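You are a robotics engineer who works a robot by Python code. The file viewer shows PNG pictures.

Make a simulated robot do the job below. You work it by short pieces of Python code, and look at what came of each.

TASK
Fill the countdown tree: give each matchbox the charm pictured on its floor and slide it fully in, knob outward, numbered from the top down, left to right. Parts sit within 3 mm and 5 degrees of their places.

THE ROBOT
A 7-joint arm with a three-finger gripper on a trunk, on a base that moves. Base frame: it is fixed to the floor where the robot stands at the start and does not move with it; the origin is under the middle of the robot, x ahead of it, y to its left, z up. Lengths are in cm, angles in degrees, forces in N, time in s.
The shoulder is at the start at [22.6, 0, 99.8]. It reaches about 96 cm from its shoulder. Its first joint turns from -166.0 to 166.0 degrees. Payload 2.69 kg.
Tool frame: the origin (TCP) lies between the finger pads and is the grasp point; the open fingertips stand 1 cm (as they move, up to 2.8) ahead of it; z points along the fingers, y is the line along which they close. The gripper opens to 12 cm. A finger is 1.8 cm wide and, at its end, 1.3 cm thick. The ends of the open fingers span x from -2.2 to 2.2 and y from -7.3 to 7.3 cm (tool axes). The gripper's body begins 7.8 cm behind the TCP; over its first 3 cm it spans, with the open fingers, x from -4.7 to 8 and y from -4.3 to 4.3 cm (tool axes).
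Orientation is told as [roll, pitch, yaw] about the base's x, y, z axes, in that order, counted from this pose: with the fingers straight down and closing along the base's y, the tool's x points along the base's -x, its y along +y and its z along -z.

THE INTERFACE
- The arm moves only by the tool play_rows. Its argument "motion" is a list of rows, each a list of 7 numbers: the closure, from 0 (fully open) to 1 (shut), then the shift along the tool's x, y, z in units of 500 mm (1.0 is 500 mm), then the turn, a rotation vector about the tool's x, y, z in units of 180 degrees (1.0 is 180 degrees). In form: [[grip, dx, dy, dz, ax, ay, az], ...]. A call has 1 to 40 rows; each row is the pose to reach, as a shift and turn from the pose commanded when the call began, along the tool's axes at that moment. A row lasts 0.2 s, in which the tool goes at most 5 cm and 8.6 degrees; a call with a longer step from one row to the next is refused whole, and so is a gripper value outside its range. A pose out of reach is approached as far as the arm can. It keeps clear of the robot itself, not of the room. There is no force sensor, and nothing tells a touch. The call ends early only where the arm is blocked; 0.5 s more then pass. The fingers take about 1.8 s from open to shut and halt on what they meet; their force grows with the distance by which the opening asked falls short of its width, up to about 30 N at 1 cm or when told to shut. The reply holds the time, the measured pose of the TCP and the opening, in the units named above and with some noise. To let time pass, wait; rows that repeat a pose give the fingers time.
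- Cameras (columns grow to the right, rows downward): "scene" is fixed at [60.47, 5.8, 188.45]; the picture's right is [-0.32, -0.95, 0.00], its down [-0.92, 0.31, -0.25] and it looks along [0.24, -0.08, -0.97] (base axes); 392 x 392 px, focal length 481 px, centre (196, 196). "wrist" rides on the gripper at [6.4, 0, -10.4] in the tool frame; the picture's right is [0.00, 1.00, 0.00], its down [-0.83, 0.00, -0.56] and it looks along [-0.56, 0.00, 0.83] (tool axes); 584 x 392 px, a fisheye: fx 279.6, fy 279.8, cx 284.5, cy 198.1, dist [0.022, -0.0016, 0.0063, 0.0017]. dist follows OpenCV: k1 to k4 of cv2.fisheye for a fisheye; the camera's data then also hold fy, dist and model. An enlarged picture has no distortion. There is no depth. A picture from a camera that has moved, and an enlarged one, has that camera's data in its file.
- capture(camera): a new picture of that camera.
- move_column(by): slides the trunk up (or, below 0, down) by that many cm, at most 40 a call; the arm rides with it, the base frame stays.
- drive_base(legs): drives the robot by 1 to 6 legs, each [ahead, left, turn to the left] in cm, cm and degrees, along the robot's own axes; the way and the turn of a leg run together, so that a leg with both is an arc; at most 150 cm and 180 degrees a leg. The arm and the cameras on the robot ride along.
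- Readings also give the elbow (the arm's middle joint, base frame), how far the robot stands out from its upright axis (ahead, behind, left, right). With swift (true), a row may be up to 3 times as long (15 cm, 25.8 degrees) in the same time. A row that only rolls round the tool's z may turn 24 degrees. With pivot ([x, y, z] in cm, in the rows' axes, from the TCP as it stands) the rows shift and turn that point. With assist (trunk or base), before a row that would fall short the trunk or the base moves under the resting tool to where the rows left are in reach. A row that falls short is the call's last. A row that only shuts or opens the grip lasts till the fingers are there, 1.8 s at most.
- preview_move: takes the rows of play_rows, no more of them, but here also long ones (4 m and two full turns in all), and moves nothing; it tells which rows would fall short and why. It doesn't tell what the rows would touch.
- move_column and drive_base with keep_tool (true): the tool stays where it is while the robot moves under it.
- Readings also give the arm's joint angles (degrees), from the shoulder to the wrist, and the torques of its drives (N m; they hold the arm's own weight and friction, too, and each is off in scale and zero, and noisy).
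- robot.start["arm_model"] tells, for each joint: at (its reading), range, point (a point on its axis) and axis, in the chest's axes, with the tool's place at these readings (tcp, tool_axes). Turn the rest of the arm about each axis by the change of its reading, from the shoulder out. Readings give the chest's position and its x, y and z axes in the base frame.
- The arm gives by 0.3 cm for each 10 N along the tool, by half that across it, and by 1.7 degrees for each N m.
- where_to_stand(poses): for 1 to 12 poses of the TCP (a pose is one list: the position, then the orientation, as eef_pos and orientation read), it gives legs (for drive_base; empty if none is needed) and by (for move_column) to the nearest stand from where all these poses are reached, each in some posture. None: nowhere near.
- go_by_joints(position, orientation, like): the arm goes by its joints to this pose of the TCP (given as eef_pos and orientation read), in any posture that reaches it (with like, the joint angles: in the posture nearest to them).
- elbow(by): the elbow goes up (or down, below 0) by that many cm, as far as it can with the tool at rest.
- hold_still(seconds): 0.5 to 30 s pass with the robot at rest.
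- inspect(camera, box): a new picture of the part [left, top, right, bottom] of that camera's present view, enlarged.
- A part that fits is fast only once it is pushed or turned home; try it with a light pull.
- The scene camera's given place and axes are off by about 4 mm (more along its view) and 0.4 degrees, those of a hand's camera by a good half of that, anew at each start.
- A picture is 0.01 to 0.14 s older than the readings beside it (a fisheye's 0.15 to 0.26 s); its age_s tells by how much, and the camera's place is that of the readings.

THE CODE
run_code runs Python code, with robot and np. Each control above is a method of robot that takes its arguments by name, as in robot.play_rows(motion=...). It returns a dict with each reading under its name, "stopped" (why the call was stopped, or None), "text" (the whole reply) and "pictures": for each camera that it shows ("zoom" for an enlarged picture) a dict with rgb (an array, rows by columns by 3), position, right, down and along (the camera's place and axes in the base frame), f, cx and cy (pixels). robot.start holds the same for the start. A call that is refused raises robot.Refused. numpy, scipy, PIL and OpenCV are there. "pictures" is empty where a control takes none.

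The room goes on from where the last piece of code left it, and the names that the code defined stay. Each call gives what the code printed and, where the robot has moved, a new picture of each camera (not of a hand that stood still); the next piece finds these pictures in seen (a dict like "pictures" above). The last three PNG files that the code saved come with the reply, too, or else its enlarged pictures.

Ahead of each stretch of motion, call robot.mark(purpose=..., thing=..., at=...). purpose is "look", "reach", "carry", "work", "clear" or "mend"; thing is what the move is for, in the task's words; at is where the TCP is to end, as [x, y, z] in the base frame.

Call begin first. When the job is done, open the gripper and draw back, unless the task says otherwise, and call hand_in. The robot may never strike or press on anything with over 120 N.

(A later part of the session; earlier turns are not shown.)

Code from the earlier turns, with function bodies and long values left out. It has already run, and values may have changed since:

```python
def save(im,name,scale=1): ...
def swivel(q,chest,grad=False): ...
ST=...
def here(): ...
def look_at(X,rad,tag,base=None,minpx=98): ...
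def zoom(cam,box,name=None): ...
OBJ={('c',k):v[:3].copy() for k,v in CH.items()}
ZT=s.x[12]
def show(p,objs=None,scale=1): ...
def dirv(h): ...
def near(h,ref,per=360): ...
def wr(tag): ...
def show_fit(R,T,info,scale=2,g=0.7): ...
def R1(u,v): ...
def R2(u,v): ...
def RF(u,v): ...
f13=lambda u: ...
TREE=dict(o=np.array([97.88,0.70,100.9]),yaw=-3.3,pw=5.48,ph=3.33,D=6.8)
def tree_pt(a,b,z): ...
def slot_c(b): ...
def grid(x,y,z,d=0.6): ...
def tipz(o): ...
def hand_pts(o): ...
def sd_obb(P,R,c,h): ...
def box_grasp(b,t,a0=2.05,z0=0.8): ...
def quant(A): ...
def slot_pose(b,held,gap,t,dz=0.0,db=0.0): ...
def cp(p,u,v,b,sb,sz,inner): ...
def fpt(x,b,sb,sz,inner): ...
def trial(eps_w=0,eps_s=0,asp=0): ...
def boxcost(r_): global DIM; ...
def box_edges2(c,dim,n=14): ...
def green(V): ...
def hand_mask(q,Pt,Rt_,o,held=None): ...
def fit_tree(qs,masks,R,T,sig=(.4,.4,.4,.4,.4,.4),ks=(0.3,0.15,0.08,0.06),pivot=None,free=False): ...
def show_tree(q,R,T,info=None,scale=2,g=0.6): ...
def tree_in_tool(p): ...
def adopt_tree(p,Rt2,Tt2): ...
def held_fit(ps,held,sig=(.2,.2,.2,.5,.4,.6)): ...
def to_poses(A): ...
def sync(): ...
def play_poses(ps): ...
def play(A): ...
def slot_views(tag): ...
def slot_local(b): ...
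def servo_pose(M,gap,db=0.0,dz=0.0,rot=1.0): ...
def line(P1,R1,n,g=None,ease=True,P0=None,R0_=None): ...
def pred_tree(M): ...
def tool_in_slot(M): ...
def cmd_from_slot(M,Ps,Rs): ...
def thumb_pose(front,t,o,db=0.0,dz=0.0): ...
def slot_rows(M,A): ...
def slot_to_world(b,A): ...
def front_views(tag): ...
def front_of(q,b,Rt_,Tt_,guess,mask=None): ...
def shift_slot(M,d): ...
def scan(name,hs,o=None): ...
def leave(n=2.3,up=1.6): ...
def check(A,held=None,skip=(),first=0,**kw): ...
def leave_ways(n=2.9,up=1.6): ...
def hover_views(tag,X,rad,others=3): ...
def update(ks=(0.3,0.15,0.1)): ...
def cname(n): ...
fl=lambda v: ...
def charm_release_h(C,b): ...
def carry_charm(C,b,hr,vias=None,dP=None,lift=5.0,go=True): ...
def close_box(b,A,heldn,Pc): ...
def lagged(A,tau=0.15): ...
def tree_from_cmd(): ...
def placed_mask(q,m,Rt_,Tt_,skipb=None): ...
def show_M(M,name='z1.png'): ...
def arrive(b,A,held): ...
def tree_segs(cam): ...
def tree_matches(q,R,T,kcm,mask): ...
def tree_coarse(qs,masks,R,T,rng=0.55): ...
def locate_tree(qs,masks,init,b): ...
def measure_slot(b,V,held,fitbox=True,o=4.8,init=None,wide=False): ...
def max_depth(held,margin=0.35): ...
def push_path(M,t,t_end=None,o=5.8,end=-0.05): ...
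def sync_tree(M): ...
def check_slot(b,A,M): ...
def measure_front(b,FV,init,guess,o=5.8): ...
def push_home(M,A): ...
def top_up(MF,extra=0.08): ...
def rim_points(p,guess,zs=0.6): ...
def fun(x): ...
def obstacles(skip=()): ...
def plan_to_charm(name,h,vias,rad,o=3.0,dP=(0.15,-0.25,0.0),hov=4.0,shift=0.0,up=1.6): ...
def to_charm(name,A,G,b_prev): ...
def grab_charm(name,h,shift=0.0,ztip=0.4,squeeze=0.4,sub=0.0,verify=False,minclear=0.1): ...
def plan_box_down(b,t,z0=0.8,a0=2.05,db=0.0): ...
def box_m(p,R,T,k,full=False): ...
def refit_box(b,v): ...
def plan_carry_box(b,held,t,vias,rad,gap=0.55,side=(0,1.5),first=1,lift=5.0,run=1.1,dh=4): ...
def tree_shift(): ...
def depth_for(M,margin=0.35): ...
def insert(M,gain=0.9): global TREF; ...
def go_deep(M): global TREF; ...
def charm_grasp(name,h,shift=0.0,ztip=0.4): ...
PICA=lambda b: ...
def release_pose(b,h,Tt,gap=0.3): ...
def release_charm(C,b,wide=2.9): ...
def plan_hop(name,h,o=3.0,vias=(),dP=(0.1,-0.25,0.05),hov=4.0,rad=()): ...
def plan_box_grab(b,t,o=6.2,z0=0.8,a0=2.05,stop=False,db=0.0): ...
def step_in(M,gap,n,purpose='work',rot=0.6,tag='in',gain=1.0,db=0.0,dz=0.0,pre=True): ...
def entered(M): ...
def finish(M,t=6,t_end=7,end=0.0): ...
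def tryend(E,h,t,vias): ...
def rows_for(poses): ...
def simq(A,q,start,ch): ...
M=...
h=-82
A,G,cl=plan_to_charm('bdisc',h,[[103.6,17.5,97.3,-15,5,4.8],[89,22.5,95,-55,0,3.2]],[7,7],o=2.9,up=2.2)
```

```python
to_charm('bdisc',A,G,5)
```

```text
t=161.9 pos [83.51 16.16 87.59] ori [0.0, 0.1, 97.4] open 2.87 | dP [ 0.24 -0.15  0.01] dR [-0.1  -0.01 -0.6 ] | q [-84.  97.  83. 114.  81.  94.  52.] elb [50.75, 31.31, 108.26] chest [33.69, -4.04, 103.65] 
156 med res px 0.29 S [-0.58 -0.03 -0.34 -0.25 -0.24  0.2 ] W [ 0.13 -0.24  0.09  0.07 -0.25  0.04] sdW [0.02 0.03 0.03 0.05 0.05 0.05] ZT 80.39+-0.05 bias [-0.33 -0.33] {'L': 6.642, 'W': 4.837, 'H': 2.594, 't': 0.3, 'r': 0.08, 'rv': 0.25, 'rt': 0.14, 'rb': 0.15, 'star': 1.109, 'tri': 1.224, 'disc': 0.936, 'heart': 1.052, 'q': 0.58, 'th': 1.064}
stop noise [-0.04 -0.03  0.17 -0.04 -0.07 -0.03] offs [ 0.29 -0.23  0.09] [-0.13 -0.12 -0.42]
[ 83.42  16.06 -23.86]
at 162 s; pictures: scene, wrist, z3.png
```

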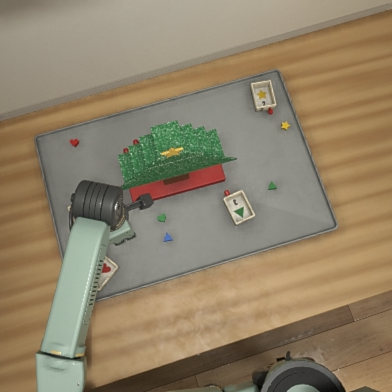

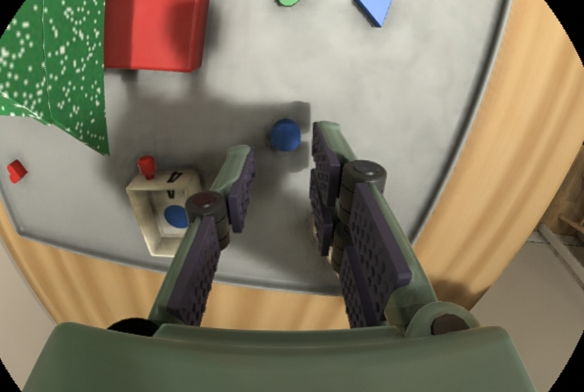

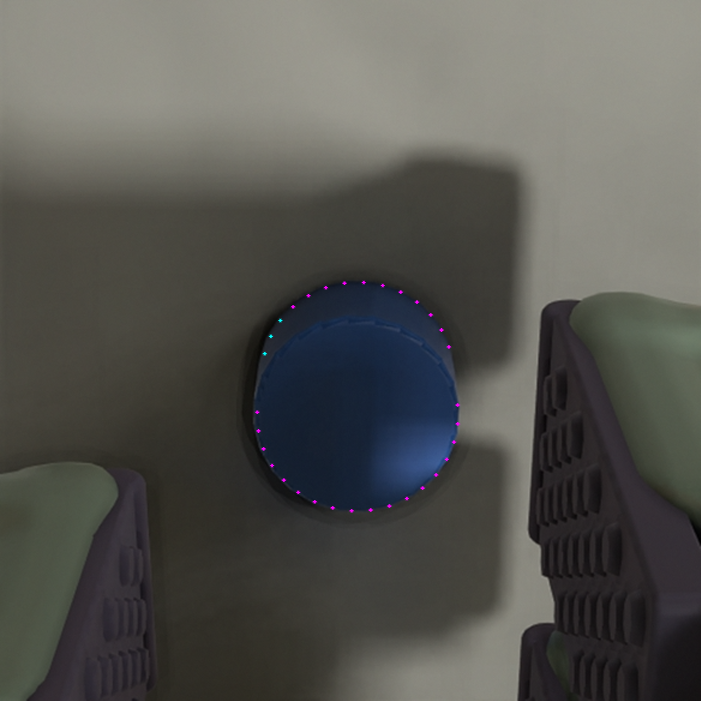

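```python
C=grab_charm('bdisc',h,sub=0.02); print(C['ok'])
hr=charm_release_h(C,4); print(hr)
A=carry_charm(C,4,hr,dP=np.array([0.25,-0.25,0.05]),go=False)
```

```text
clear: finger-floor 0.38@5, finger-1 3.41@5, link-1 3.44@5, body-panel 3.48@5 | arm [('panel', (9.79, 5.0)), ('star', (10.09, 5.0))]
   q min [-84.  94.  83. 114.  81.  91.  51.] max [-84.  97.  87. 115.  85.  94.  52.] ikerr 0.00 sw 88
t=163.7 pos [83.28 16.11 83.66] ori [0.0, 0.0, 97.9] open 1.88 | dP [ 0.15 -0.17  0.15] dR [ 0.    0.   -0.39] | q [-85.  94.  87. 115.  85.  91.  51.] elb [50.33, 31.48, 106.04] chest [33.69, -4.04, 103.65] 
width 1.87 opening 1.88 | charm in tool [ 0.09 -0.01  3.2 ] moved [ 0.05 -0.07  0.   -0.01  0.02 -0.  ] 25
True
-81.64117402571968
clear: finger-4 0.46@7, finger-k4 2.51@7, body-panel 2.88@3, body-row3 3.66@3, finger-1 3.76@0.5 | arm [('panel', (10.11, 0.0)), ('star', (10.2, 0.0))]
   q min [-84.  94.  83.  91.  80.  91.  51.] max [-76.  97.  87. 115.  85.  94.  66.] ikerr 0.00 sw 88
8 rows
every row is in reach
at 164 s; pictures: scene, wrist, z1.png
```

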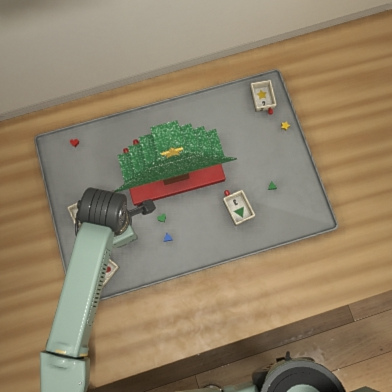

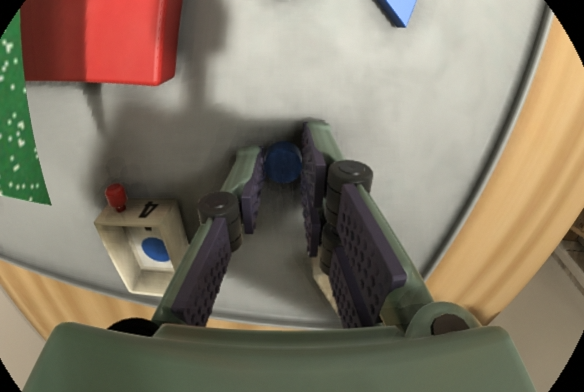

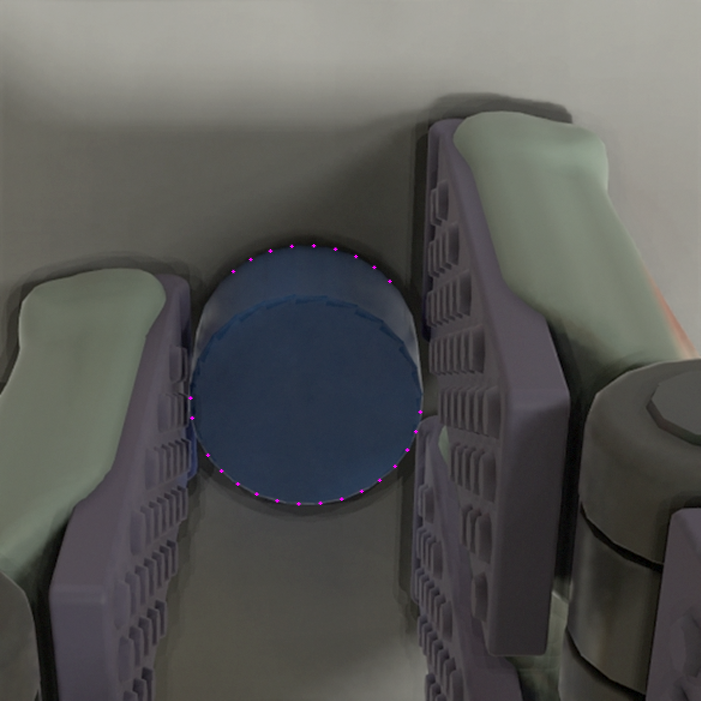

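```python
carry_charm(C,4,hr,dP=np.array([0.25,-0.25,0.05]))
```

```text
clear: finger-4 0.46@7, finger-k4 2.51@7, body-panel 2.88@3, body-row3 3.66@3, finger-1 3.76@0.5 | arm [('panel', (10.11, 0.0)), ('star', (10.2, 0.0))]
   q min [-84.  94.  83.  91.  80.  91.  51.] max [-76.  97.  87. 115.  85.  94.  66.] ikerr 0.00 sw 88
8 rows
t=165.7 pos [91.01 23.86 86.22] ori [0.2, -0.1, 98.6] open 1.84 | dP [ 0.19 -0.37  0.08] dR [ 0.07  0.21 -0.17] | q [-76.  96.  87.  91.  84.  93.  66.] elb [55.23, 29.98, 107.24] chest [33.69, -4.04, 103.65] 
158 med res px 0.28 S [-0.57 -0.03 -0.3  -0.25 -0.24  0.19] W [ 0.12 -0.23  0.1   0.08 -0.25  0.04] sdW [0.02 0.03 0.03 0.05 0.05 0.05] ZT 80.40+-0.05 bias [-0.33 -0.32] {'L': 6.64, 'W': 4.835, 'H': 2.591, 't': 0.3, 'r': 0.08, 'rv': 0.25, 'rt': 0.14, 'rb': 0.15, 'star': 1.109, 'tri': 1.225, 'disc': 0.936, 'heart': 1.052, 'q': 0.58, 'th': 1.061}
stop noise [-0.16  0.15  0.04 -0.06 -0.02  0.02] offs [ 0.33 -0.26  0.12] [-0.02  0.16 -0.22]
charm in box frame [-0.85  0.09  2.66] tips over rim 0.46
at 166 s; pictures: scene, wrist, z2.png
```

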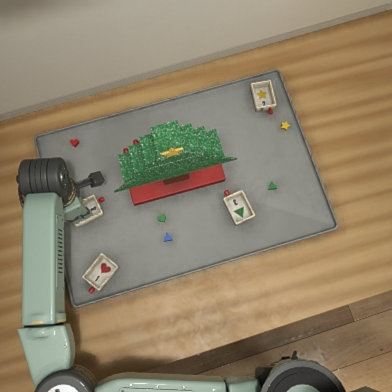

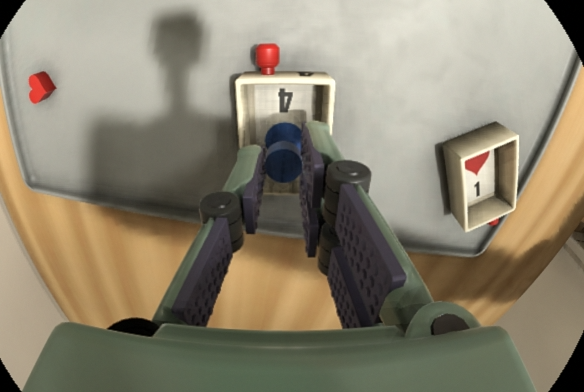

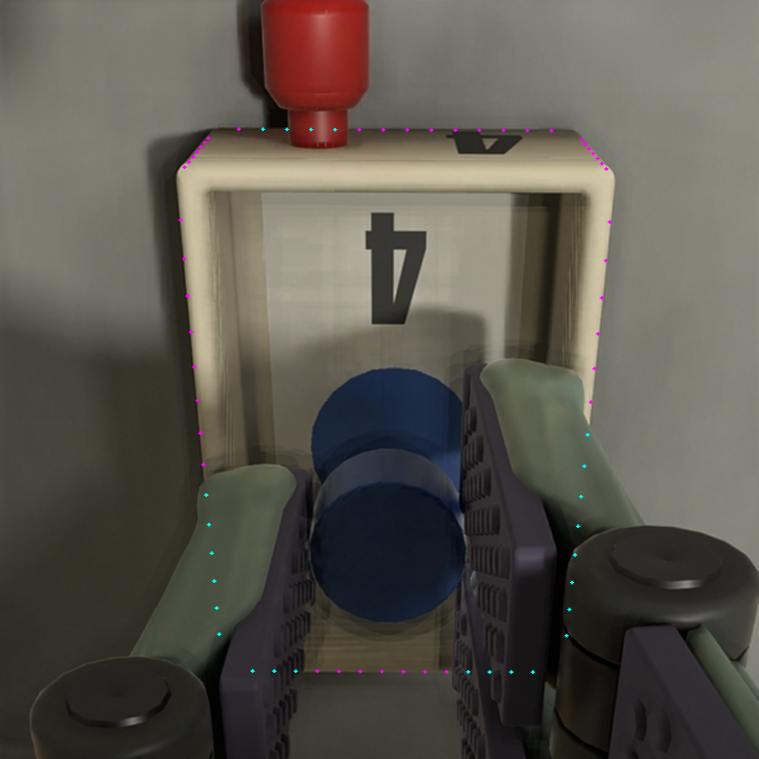

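```python
release_charm(C,4,3.0)
wr('after4'); v=look_at(np.r_[OBJ[('b',4)][:2],ZT+1.5],4.6,'after4'); R_,T_,info=refit_box(4,v); save(show(v,scale=1.3),'z2.png')
A,heldn,Pc,res=plan_box_grab(4,6,o=6.2,z0=0.7,a0=2.15)
for o in obstacles():
    if o[0] in('panel','star','row4','row3','row2','row1','base'): print(o[0],np.round(o[2],1),o[3])
```

```text
t=166.4 pos [90.94 24.05 86.05] ori [0.2, -0.1, 98.6] open 3.01 | dP [ 0.21 -0.17  0.03] dR [ 0.07  0.21 -0.17] | q [-77.  96.  87.  92.  84.  93.  66.] elb [55.35, 30.03, 107.41] chest [33.69, -4.04, 103.65] 
box 4 refit [ 0.08 -0.09  0.16 -0.    0.07 -0.19] 49 0.40
clear: body-panel 0.03@6, body-row4 0.32@6, finger-4 0.45@0, finger-floor 0.59@6, body-row3 1.52@6 | arm [('panel', (9.21, 6.0)), ('row2', (9.96, 6.0))]
   q min [-76.  94.  86.  92.  84.  93.  58.] max [-73.  96.  88.  97.  91.  96.  66.] ikerr 0.00 sw 88
row1 [94.4  1.1 99.2] [3.4, 2.75, 1.65]
panel [ 91.2   1.2 100.3] [0.25, 3.69, 0.5499999999999999]
panel [91.2  1.2 99.2] [0.25, 4.63, 0.5499999999999999]
panel [91.2  1.2 98.1] [0.25, 5.57, 0.5499999999999999]
row2 [94.4  1.1 95.9] [3.4, 5.5, 1.65]
panel [91.2  1.2 97. ] [0.25, 6.51, 0.5499999999999999]
panel [91.2  1.2 95.9] [0.25, 7.449999999999999, 0.5499999999999999]
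panel [91.2  1.2 94.8] [0.25, 8.39, 0.5499999999999999]
row3 [94.4  1.1 92.6] [3.4, 8.25, 1.65]
panel [91.2  1.2 93.7] [0.25, 9.33, 0.5499999999999999]
panel [91.2  1.2 92.6] [0.25, 10.27, 0.5499999999999999]
panel [91.2  1.2 91.5] [0.25, 11.209999999999999, 0.5499999999999999]
row4 [94.4  1.1 89.3] [3.4, 11.0, 1.65]
panel [91.2  1.2 90.4] [0.25, 12.15, 0.5499999999999999]
panel [91.2  1.2 89.3] [0.25, 13.09, 0.5499999999999999]
panel [91.2  1.2 88.2] [0.25, 14.03, 0.5499999999999999]
star [ 91.3   1.2 102.7] [0.3, 2.1, 1.9]
base [94.7  1.1 81.4] [6.1, 10.9, 1.1]
at 166 s; pictures: scene, wrist, z2.png
```

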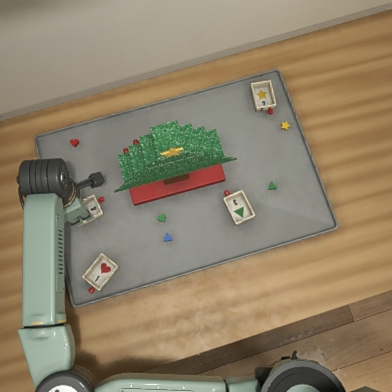

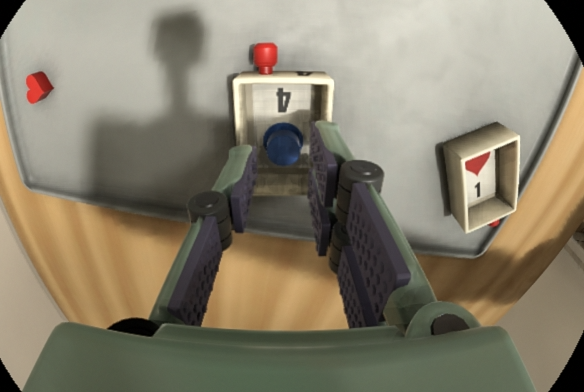

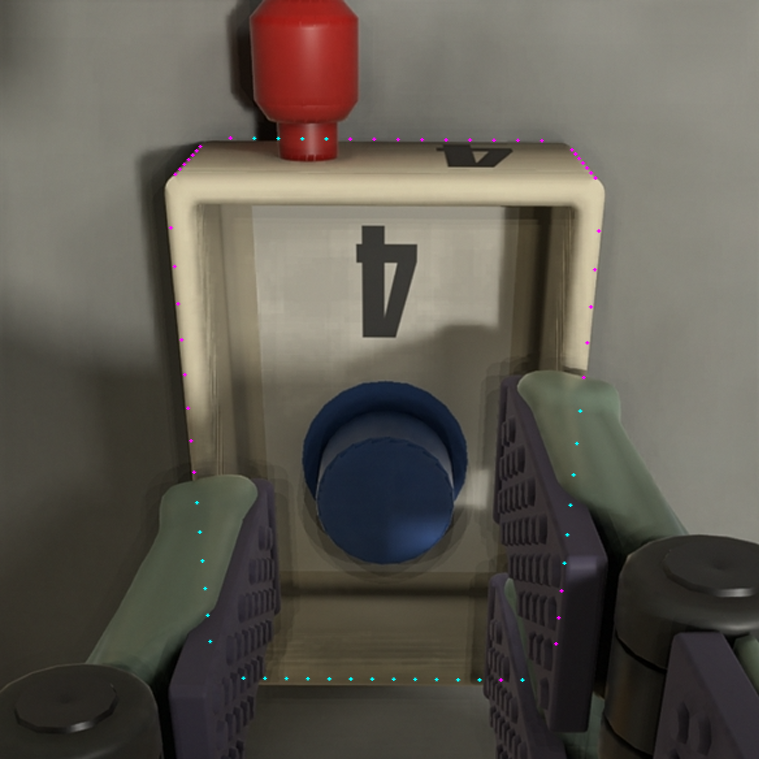

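```python
for t,a0,z0 in ((2,2.0,0.8),(0,2.1,0.8),(0,1.9,0.8),(-2,2.1,0.8)):
    A,heldn,Pc,res=plan_box_grab(4,t,o=6.2,z0=z0,a0=a0); print(t,a0,'depth',max_depth(heldn))
```

```text
clear: body-panel 0.03@6, finger-4 0.45@0, finger-floor 0.85@6, body-row4 1.05@6, finger-k4 1.62@5 | arm [('panel', (10.83, 6.0)), ('row2', (11.63, 6.0))]
   q min [-76.  94.  86.  92.  84.  92.  61.] max [-74.  96.  88.  95.  87.  94.  66.] ikerr 0.00 sw 88
2 2.0 depth 2.6480703599537176
clear: body-panel 0.28@6, finger-4 0.45@0, finger-floor 0.92@6, body-row4 1.39@6, finger-k4 1.61@6 | arm [('panel', (11.46, 6.0)), ('row2', (12.3, 6.0))]
   q min [-76.  94.  86.  92.  84.  91.  62.] max [-75.  96.  88.  95.  86.  93.  66.] ikerr 0.00 sw 88
0 2.1 depth 2.5999999999999988
clear: body-panel 0.41@6, finger-4 0.45@0, finger-floor 0.92@6, body-row4 1.45@6, finger-k4 1.65@4.5 | arm [('panel', (11.61, 6.0)), ('row2', (12.46, 6.0))]
   q min [-76.  94.  86.  92.  84.  91.  62.] max [-75.  96.  88.  95.  86.  93.  66.] ikerr 0.00 sw 88
0 1.9 depth 2.4
clear: finger-4 0.45@0, body-panel 0.74@6, finger-floor 0.85@6, finger-k4 1.61@6, body-row4 1.79@6 | arm [('panel', (12.13, 6.0)), ('row2', (13.04, 6.0))]
   q min [-76.  94.  86.  91.  82.  91.  63.] max [-76.  96.  88.  94.  84.  93.  66.] ikerr 0.00 sw 88
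-2 2.1 depth 2.45491458765271
at 166 s; pictures: none, as the robot has not moved
```

```python
t4=1
A,heldn,Pc,res=plan_box_grab(4,t4,o=6.2,z0=0.8,a0=2.0)
TREF=zoom('scene',[175,125,245,195])
HELD=close_box(4,A,heldn,Pc); tree_shift()
A=plan_carry_box(4,HELD,t4,[[98,22.5,94.5,-45],[105.3,17,96.3,-8],[105.5,3,96,-2.5]],[5,5,3],side=(1.5,0.6),lift=6.0)
print(np.round(A[:,:5],1))
```

```text
clear: body-panel 0.11@6, finger-4 0.45@0, finger-floor 0.89@6, body-row4 1.23@6, finger-k4 1.63@6 | arm [('panel', (11.19, 6.0)), ('row2', (12.0, 6.0))]
   q min [-76.  94.  86.  92.  84.  92.  61.] max [-75.  96.  88.  95.  87.  94.  66.] ikerr 0.00 sw 88
t=169.0 pos [91.22 20.9  83.74] ori [0.3, -0.8, 97.9] open 4.81 | dP [ 0.14 -0.27 -0.12] dR [-0.24  0.27 -0.37] | q [-75.  94.  89.  95.  86.  91.  62.] elb [56.46, 29.62, 106.47] chest [33.69, -4.04, 103.65] 
box in hand: moved [-0.03  0.02  0.33  0.21 -0.3  -0.3 ] [0.01 0.01 0.01] 127 0.41 opening 4.81
   tree shift cm (right,down) [(0.0, -0.0), (0.0, -0.0), (0.0, -0.0), (0.0, -0.0)]
23 rows; every row is in reach
clear: box-knob5 0.36@15, box-knob6 0.52@12, box-row3 0.56@22, box-row2 0.63@22, box-row4 0.67@22, body-panel 0.71@0, box-knob7 1.49@20 | arm [('star', (5.85, 20.0)), ('wall', (7.95, 13.0))]
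   q min [-75.  95.  84.  57.  79.  92. -36.] max [-35. 103.  88.  95.  86. 102.  61.] ikerr 0.00 sw 87
clear: box-knob6 0.39@24, box-knob5 0.41@30, box-row3 0.57@47, box-row2 0.64@47, box-row4 0.68@47, body-panel 0.87@0 | arm []
[[ 91.1  21.2  84.6 -81.2   1. ]
 [ 91.1  21.2  86.7 -79.8   1. ]
 [ 91.8  21.3  89.9 -74.7   1. ]
 [ 93.4  21.6  91.4 -66.8   1. ]
 [ 95.1  21.9  92.5 -58.8   1. ]
 [ 96.8  21.9  93.5 -50.8   1. ]
 [ 98.4  21.5  94.3 -42.8   1. ]
 [100.   20.8  94.9 -34.8   1. ]
 [101.6  19.8  95.4 -26.8   1. ]
 [103.1  18.4  95.8 -18.8   1. ]
 [104.6  15.9  96.1 -10.9   1. ]
 [105.4  12.4  96.2  -6.2   1. ]
 [105.4   8.8  96.1  -4.8   1. ]
 [105.5   5.2  96.   -3.4   1. ]
 [105.2   1.7  95.8  -2.6   1. ]
 [104.7  -1.2  95.4  -2.5   1. ]
 [104.3  -3.   95.1  -2.5   1. ]
 [104.3  -3.6  95.   -2.6   1. ]
 [104.2  -4.   94.8  -2.6   1. ]
 [104.1  -4.5  94.6  -2.6   1. ]
 [103.7  -4.6  94.6  -2.6   1. ]
 [103.3  -4.6  94.6  -2.6   1. ]
 [103.1  -4.6  94.6  -2.6   1. ]]
at 169 s; pictures: scene, wrist, z1.png
```

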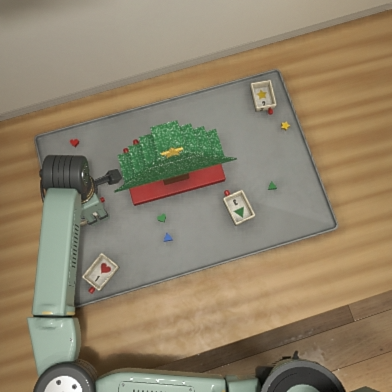

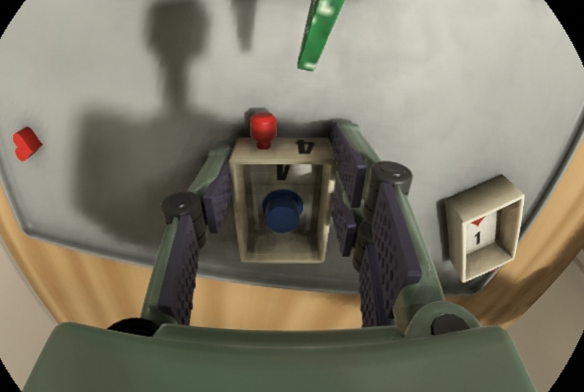

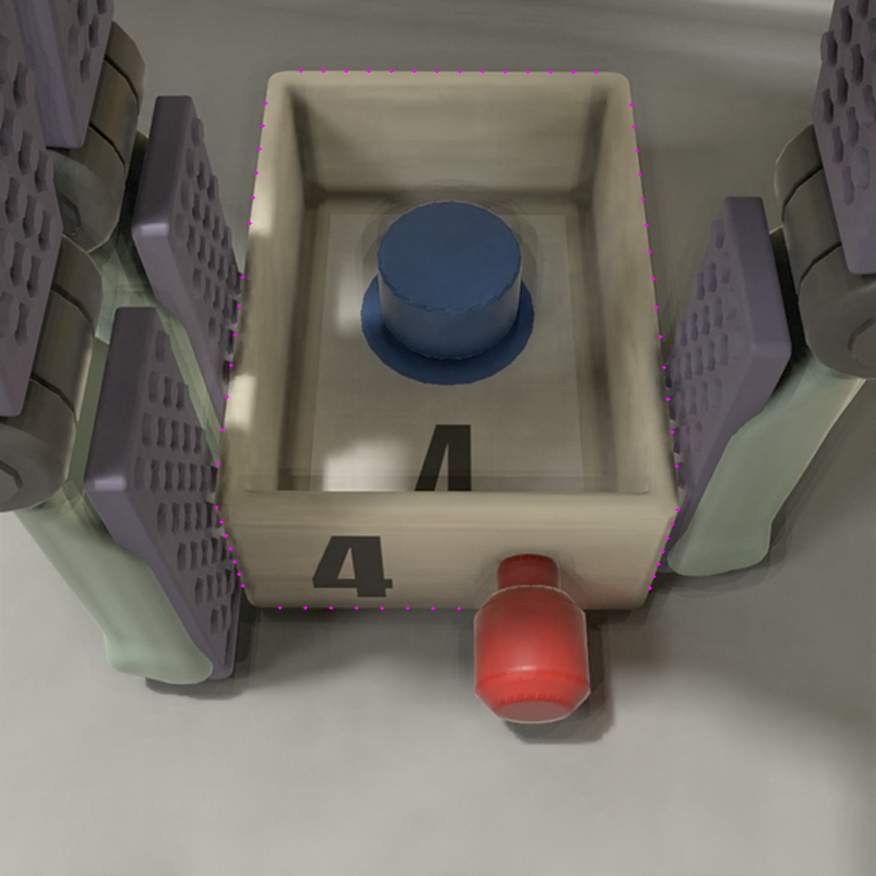

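```python
A=plan_carry_box(4,HELD,t4,[[98,22.5,95,-45],[106.3,17,97.6,-8],[106.2,0.5,97.4,-2.5]],[5,5,3],side=(0.6,1.3),lift=6.0)
print(np.round(A[:,:5],1))
```

```text
24 rows; every row is in reach
clear: box-row3 0.56@23, box-row2 0.63@23, body-panel 0.66@0, box-row4 0.67@23, box-knob5 1.23@15.5, box-knob7 1.49@21, box-knob8 1.65@21 | arm [('star', (5.85, 21.0)), ('wall', (7.16, 14.0))]
   q min [-75.  95.  84.  52.  79.  92. -36.] max [-35. 104.  88.  95.  86. 103.  61.] ikerr 0.00 sw 87
clear: box-row3 0.57@49, box-row2 0.64@49, box-row4 0.68@49, body-panel 0.88@0, box-knob5 0.94@32, box-knob7 1.49@47 | arm []
[[ 91.1  21.2  84.5 -81.3   1. ]
 [ 91.1  21.2  86.5 -80.    1. ]
 [ 91.6  21.3  89.6 -75.7   1. ]
 [ 93.1  21.6  91.4 -68.    1. ]
 [ 94.8  21.9  92.6 -60.3   1. ]
 [ 96.4  22.   93.7 -52.6   1. ]
 [ 98.1  21.7  94.6 -44.9   1. ]
 [ 99.8  21.1  95.4 -37.3   1. ]
 [101.5  20.2  96.1 -29.6   1. ]
 [103.2  19.   96.6 -21.9   1. ]
 [104.8  17.2  97.1 -14.2   1. ]
 [106.1  14.1  97.5  -7.8   1. ]
 [106.3  10.6  97.5  -5.9   1. ]
 [106.2   7.2  97.5  -4.7   1. ]
 [106.2   3.7  97.4  -3.6   1. ]
 [105.9   0.3  97.1  -2.7   1. ]
 [105.   -2.3  96.5  -2.5   1. ]
 [104.4  -3.7  95.9  -2.5   1. ]
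 [104.3  -4.1  95.5  -2.6   1. ]
 [104.2  -4.4  95.2  -2.6   1. ]
 [104.1  -4.6  94.7  -2.6   1. ]
 [103.7  -4.6  94.6  -2.6   1. ]
 [103.2  -4.6  94.6  -2.6   1. ]
 [103.1  -4.6  94.6  -2.6   1. ]]
at 169 s; pictures: scene, wrist
```

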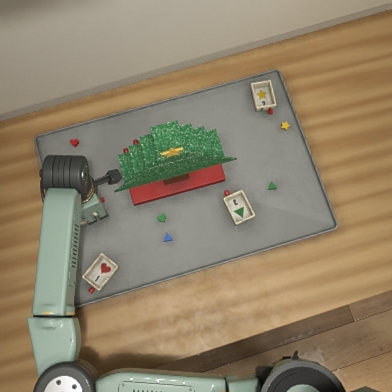

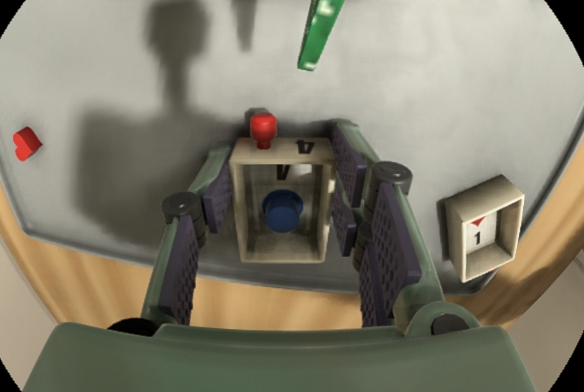

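```python
A=plan_carry_box(4,HELD,t4,[[98,22.5,95,-45],[106.3,17,97.6,-8],[106.2,-1.8,97.5,-2.5]],[5,5,2.5],side=(0.2,1.4),lift=6.0)
r=check(lagged(A),HELD,skip=('floor',),first=3,sub=1,arm=False,quiet=True); k5=[v for k,v in r if k==('box','knob5')][0][0]; print(k5)
if k5>1.15:
    M=arrive(4,A,HELD); tree_shift(); TREF=zoom('scene',[175,125,245,195]); print('swivel',swivel(np.array(ST['last']['joint angles']),np.array(ST['last']['chest position'])))
```

```text
24 rows; every row is in reach
clear: box-row3 0.56@23, box-row2 0.63@23, body-panel 0.67@0, box-row4 0.67@23, box-knob7 1.49@21, box-knob8 1.65@21, box-knob5 1.73@15.5 | arm [('star', (5.85, 21.0)), ('wall', (7.13, 15.0))]
   q min [-75.  95.  84.  52.  79.  92. -36.] max [-34. 104.  88.  95.  86. 103.  61.] ikerr 0.00 sw 87
clear: box-row3 0.57@49, box-row2 0.64@49, box-row4 0.68@49, body-panel 0.88@0, box-knob7 1.49@47, box-knob5 1.55@32 | arm []
1.55
t=174.1 pos [103.31  -4.95  94.63] ori [0.4, -1.0, 177.0] open 4.81 | dP [ 0.21 -0.36  0.07] dR [-0.4   0.02 -0.44] | q [-38. 105.  88.  74.  75.  97. -35.] elb [73.31, 14.59, 113.41] chest [33.59, -4.03, 103.95] 
box back in slot frame (out,right,up) [0.507 0.079 0.043] turn [ 0.142  0.167 -0.56 ] | tree off [ 0.037 -0.073 -0.036] [0.155 0.035 0.539] sd [0.018 0.008 0.014] 28/34 0.65 (24.1, 20.5) | box [-0.018  0.012 -0.023  0.088  0.506 -0.022] 115 0.40
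   tree shift cm (right,down) [(0.0, -0.0), (0.0, -0.0), (0.0, -0.0), (0.0, -0.0)]
swivel 82.39495847809015
at 174 s; pictures: scene, wrist, z1.png
```

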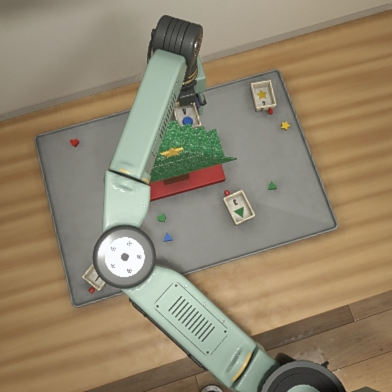

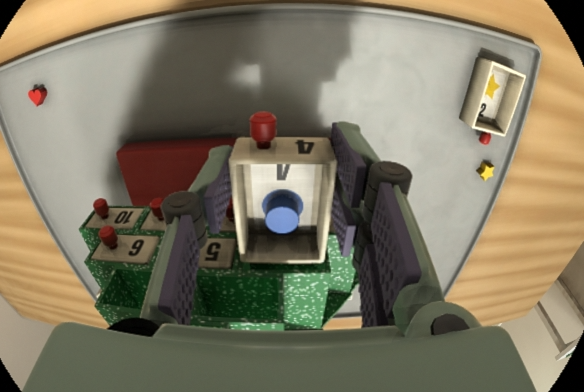

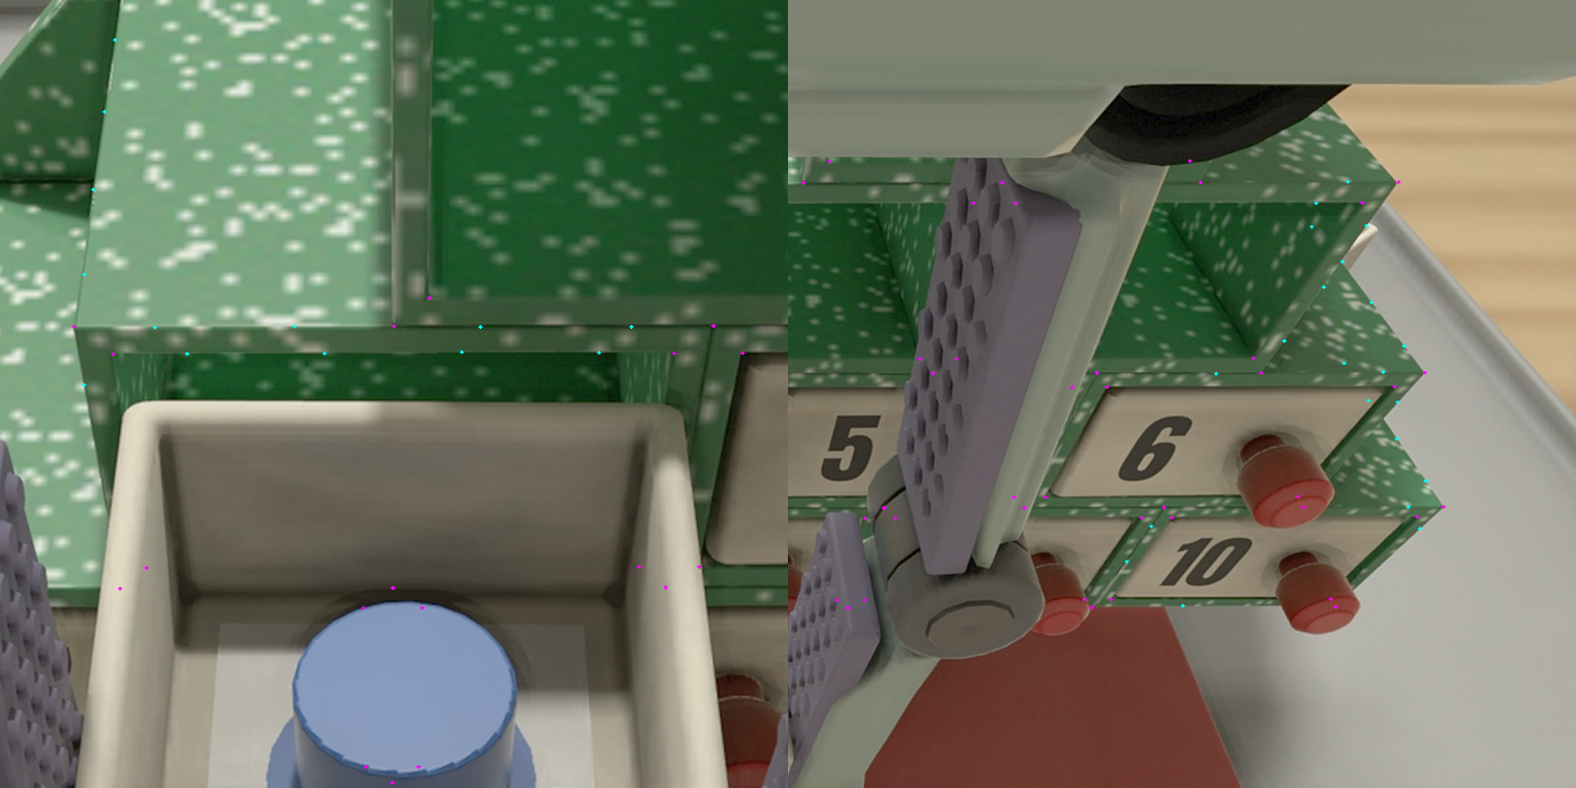

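```python
M=step_in(M,-0.45,3,gain=0.8,dz=0.025); print(entered(M))
if entered(M):
    a=here(); d=depth_for(M); a[:3]-=dirv(TREE['yaw'])*(d+M['e'][0]); r=check(np.array([a]),skip=('floor',))
    if r[0][1][0]>0.2: M=go_deep(M); check_slot(4,push_path(M,6,7,end=0.0),M)
```

```text
t=175.3 pos [102.12  -4.82  94.65] ori [0.3, -1.1, 177.5] open 4.81 | dP [-0.02 -0.24  0.09] dR [-0.21  0.21 -0.28] | q [-39. 105.  87.  77.  75.  96. -37.] elb [72.68, 15.33, 113.79] chest [33.58, -4.03, 103.95] 
   torques [-0.12, 19.25, -8.85, -2.08, -0.22, 0.01, 0.01]
box back in slot frame (out,right,up) [-0.502 -0.058 -0.004] turn [ 0.124  0.136 -0.156] | tree off [0.052 0.074 0.038] [-0.067 -0.069 -0.068] sd [0.018 0.007 0.011] 29/33 0.43 (29.8, 23.6)
   tree shift cm (right,down) [(0.0, 0.0), (0.0, 0.0), (0.0, 0.0), (0.0, 0.0)]
True
clear: finger-row3 0.64@0, finger-row4 1.06@0, body-row1 1.57@1, link-row2 1.67@0, link-row1 1.70@1, link-row3 1.81@0 | arm [('star', (7.19, 0.0)), ('panel', (10.91, 1.0))]
   q min [-42. 105.  86.  82.  75.  96. -39.] max [-42. 105.  86.  82.  75.  96. -39.] ikerr 0.00 sw 82
depth 2.6250139241591683
t=176.6 pos [100.21  -4.73  94.67] ori [0.3, -1.1, 177.4] open 4.81 | dP [ 0.19 -0.29  0.08] dR [-0.17  0.25 -0.43] | q [-42. 106.  86.  83.  74.  96. -39.] elb [71.66, 16.54, 113.96] chest [33.59, -4.02, 103.95] 
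   torques [0.66, 18.64, -9.35, -2.07, -0.44, 0.06, -0.03]
box back in slot frame (out,right,up) [-2.593 -0.056  0.1  ] turn [ 0.167  0.173 -0.153] | tree off [-0.032  0.046 -0.068] [-0.08  -0.078  0.044] sd [0.015 0.008 0.009] 30/34 0.42 (35.5, 28.8)
   tree shift cm (right,down) [(0.001, 0.0), (0.001, 0.0), (0.001, 0.001), (0.001, 0.0)]
clear: finger-row3 0.61@0, finger-row4 1.02@14, link-row2 1.66@0, body-row1 1.67@1.5, link-row1 1.69@1, finger-knob5 1.70@0 | arm [('star', (5.91, 7.0)), ('wall', (6.47, 6.0))]
   q min [-42. 105.  87.  62.  71.  96. -39.] max [-29. 106.  90.  82.  74. 102. -30.] ikerr 0.00 sw 82
at 177 s; pictures: scene, wrist, z1.png
```

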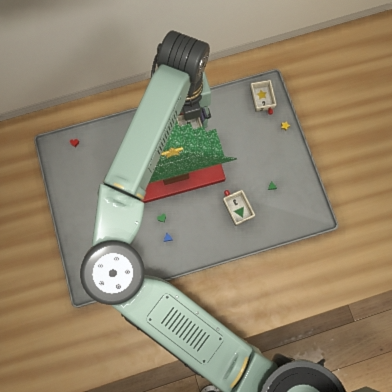

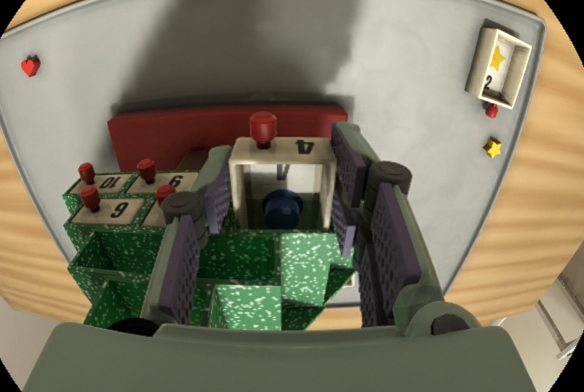

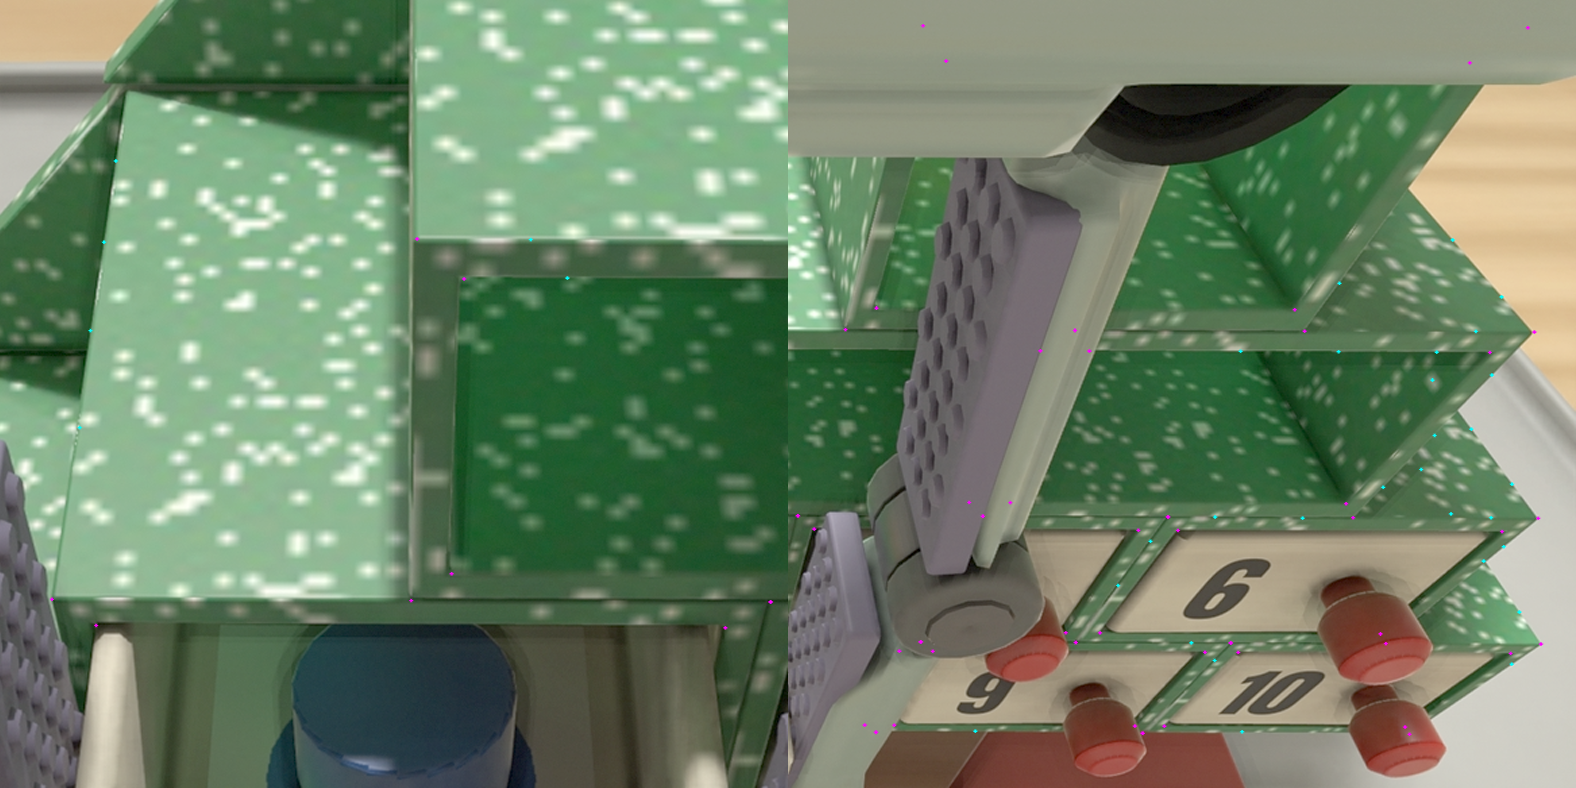

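```python
MF=finish(M,6,7,end=0.0)
c=OBJ[('c','gtri')]; print(c,OBJ[('b',3)]); scan('gtri',[c[2]-90+120*k for k in (-1,0,1)])
```

```text
t=180.1 pos [99.98 -7.32 94.31] ori [-0.1, -6.5, 177.3] open 5.85 | dP [ 0.12 -0.32  0.03] dR [ 0.07 -0.39 -0.38] | q [-37. 105.  88.  77.  71. 100. -40.] elb [73.38, 13.76, 113.51] chest [33.62, -4.04, 103.94] 
   torques [-0.8, 19.55, -8.29, -1.48, -0.67, 0.91, -0.08]
   tree shift cm (right,down) [(0.003, 0.005), (0.004, 0.004), (0.004, 0.005), (0.003, 0.004)]
front 0.038 (n=9), by the thumb 0.048, thumb off knob [ 0.07 -0.02] | tree [0.01 0.   0.01] 65 0.54 (50.4, 48.9)
   tree vs model [ 0.03 -0.03 -0.04] yaw -2.69
[ 83.22 -19.35 106.55] [ 80.77 -10.19   6.28]
gtri ['-103: 3 4.06', '17: 3 3.52', '137: 3 3.56']
at 180 s; pictures: scene, wrist, z2.png
```

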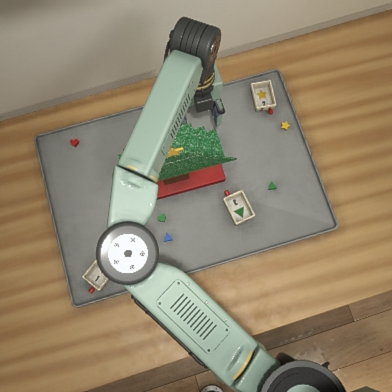

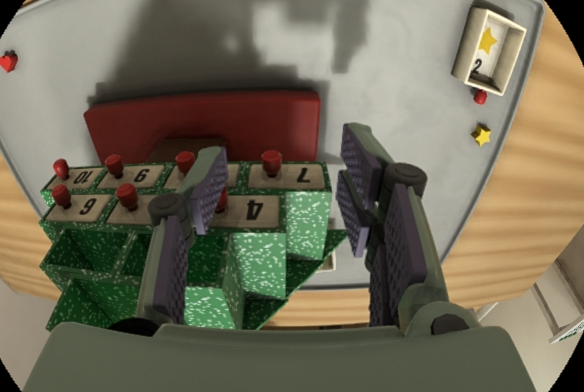

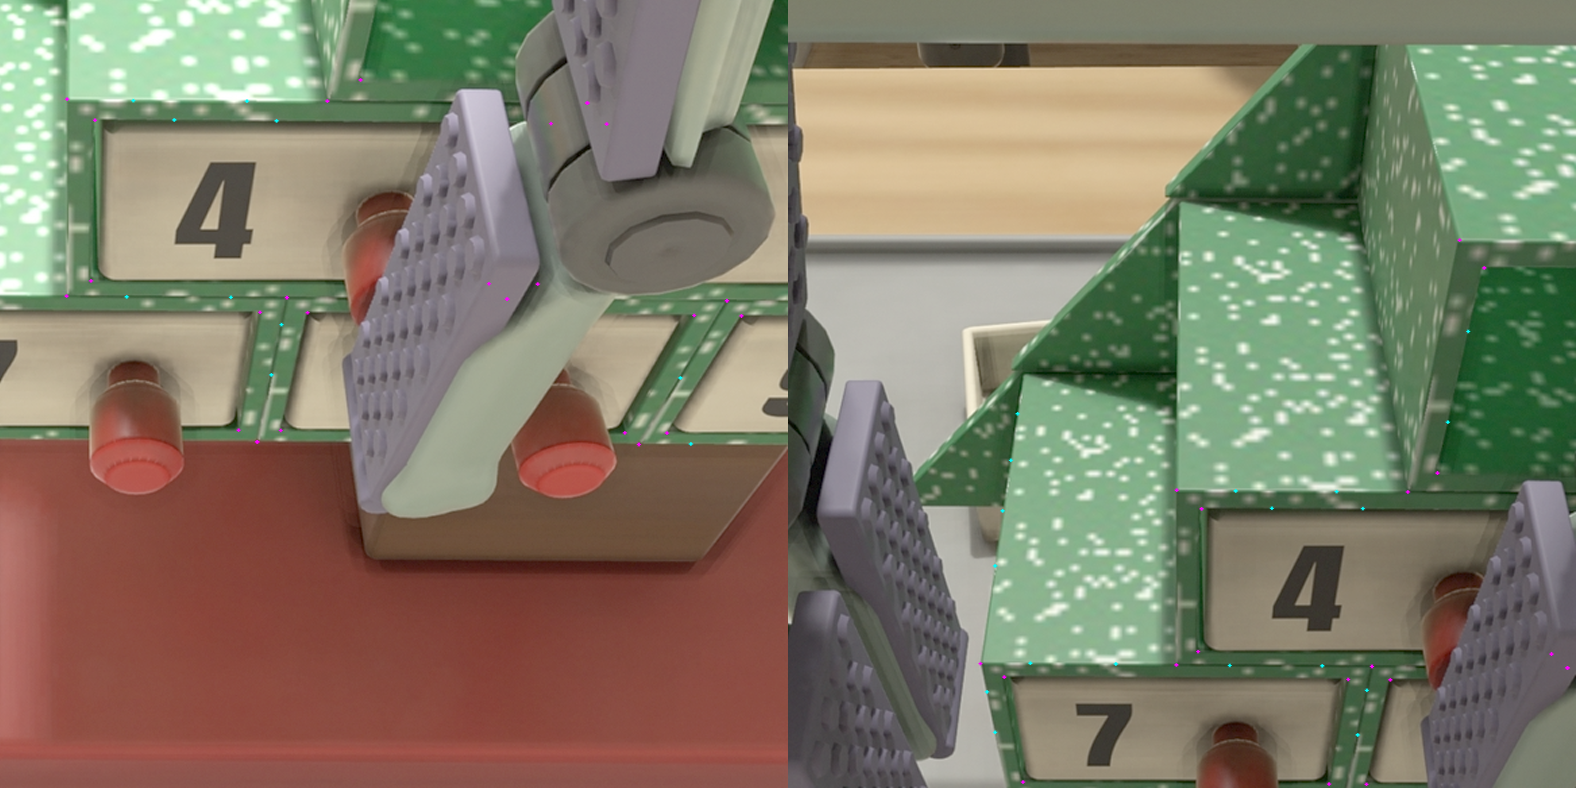

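```python
h=OBJ[('c','gtri')][2]-90
A,G,cl=plan_to_charm('gtri',h,[[101.8,-17,96.3,1,4,4.8],[91,-22,93.5,10,0,3.3]],[4,6],o=2.9,up=1.8)
print(np.round(A,1))
sv=ST['dP']; ST['dP']=np.zeros(3)
for t,a0 in ((0,2.0),(-3,2.0),(-6,2.0),(-6,2.3),(-9,2.3),(-3,1.6),(0,1.3)):
    Pg,hg,hn=box_grasp(3,t,a0,0.8); r=check(np.array([[*Pg,hg,t,6.2]]),skip=('floor',),arm=False,quiet=True); print(t,a0,'depth %.2f'%max_depth(hn),r[:3])
ST['dP']=sv
```

```text
13 rows; every row is in reach
clear: finger-knob4 1.74@0, finger-row4 2.60@0, body-row1 2.69@0, finger-gtri 3.30@11, finger-row3 3.32@0, finger-knob8 3.38@0 | arm [('star', (6.71, 0.0)), ('wall', (8.42, 1.0))]
   q min [-39. 102.  85.  67.  72.  88. -95.] max [-25. 106.  89. 118.  78. 102. -36.] ikerr 0.00 sw 82
clear: finger-knob4 2.04@0, finger-row4 3.31@0, finger-gtri 3.33@24, body-row1 3.60@0 | arm []
[[100.3  -7.   94.3  -2.3   6.9   5.8]
 [101.6  -7.1  94.9  -2.3   6.9   5.8]
 [102.5  -8.5  96.1  -1.9   6.5   5.7]
 [102.2 -11.9  96.2  -0.7   5.5   5.3]
 [101.5 -15.5  96.1   0.8   4.3   4.9]
 [ 99.1 -18.2  95.6   3.3   3.    4.4]
 [ 95.8 -19.8  94.7   6.    1.8   4. ]
 [ 92.5 -20.8  93.6   8.8   0.8   3.6]
 [ 89.2 -20.9  91.9  11.5   0.2   3.2]
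 [ 86.4 -20.2  90.1  13.8   0.    3.1]
 [ 84.5 -19.4  88.7  15.3   0.    3. ]
 [ 83.4 -19.   87.9  16.2   0.    2.9]
 [ 83.  -18.8  87.6  16.5   0.    2.9]]
0 2.0 depth 2.50 [(('body', 'panel'), (-0.19, 1.0)), (('body', 'row3'), (0.28, 0.0)), (('finger', '3'), (0.71, 1.0))]
-3 2.0 depth 2.28 [(('body', 'panel'), (0.08, 0.0)), (('body', 'row3'), (0.53, 0.0)), (('finger', '3'), (0.71, 1.0))]
-6 2.0 depth 2.07 [(('body', 'panel'), (0.68, 0.0)), (('finger', '3'), (0.71, 1.0)), (('body', 'row3'), (1.09, 1.0))]
-6 2.3 depth 2.37 [(('body', 'panel'), (0.39, 1.0)), (('finger', '3'), (0.71, 1.0)), (('body', 'row3'), (0.81, 1.0))]
-9 2.3 depth 2.17 [(('finger', '3'), (0.71, 1.0)), (('body', 'panel'), (1.06, 1.0)), (('body', 'row3'), (1.41, 1.0))]
-3 1.6 depth 1.88 [(('body', 'panel'), (0.48, 1.0)), (('finger', '3'), (0.71, 1.0)), (('body', 'row3'), (0.89, 1.0))]
0 1.3 depth 1.80 [(('body', 'panel'), (0.19, 1.0)), (('body', 'row3'), (0.62, 0.0)), (('finger', '3'), (0.71, 1.0))]
at 180 s; pictures: scene, wrist
```

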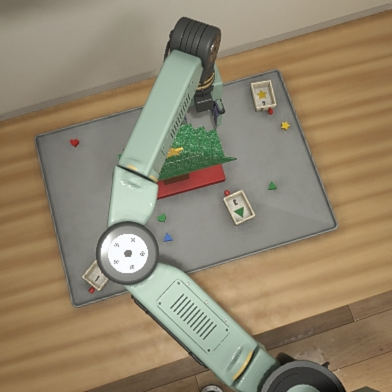

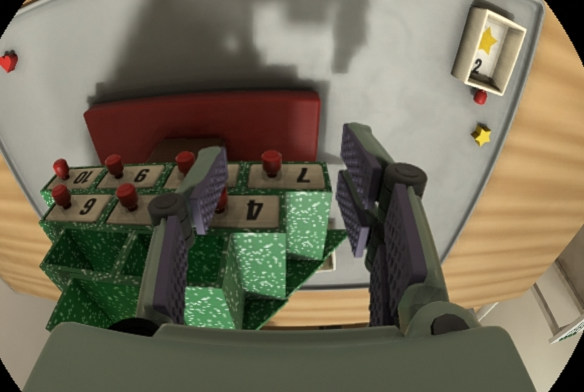

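```python
to_charm('gtri',A,G,4); h=near(OBJ[('c','gtri')][2]-90,16,120); print(h)
```

```text
t=183.2 pos [ 82.96 -19.07  87.67] ori [0.1, -0.1, -163.8] open 2.93 | dP [-0.02 -0.26  0.07] dR [-0.12  0.07 -0.35] | q [-40. 108.  88. 119.  74.  83. -94.] elb [72.25, 15.47, 114.79] chest [33.68, -4.0, 103.65] 
161 med res px 0.28 S [-0.56 -0.02 -0.29 -0.24 -0.24  0.19] W [ 0.12 -0.23  0.1   0.08 -0.25  0.04] sdW [0.02 0.03 0.03 0.05 0.05 0.05] ZT 80.42+-0.05 bias [-0.34 -0.32] {'L': 6.64, 'W': 4.834, 'H': 2.59, 't': 0.3, 'r': 0.08, 'rv': 0.25, 'rt': 0.14, 'rb': 0.15, 'star': 1.11, 'tri': 1.227, 'disc': 0.936, 'heart': 1.052, 'q': 0.58, 'th': 1.06}
stop noise [-0.01 -0.09  0.04  0.03 -0.07  0.09] offs [ 0.11 -0.24  0.07] [-0.1  -0.19 -0.32]
[ 83.21 -19.35 106.53]
16.52620676451491
at 183 s; pictures: scene, wrist, z3.png
```

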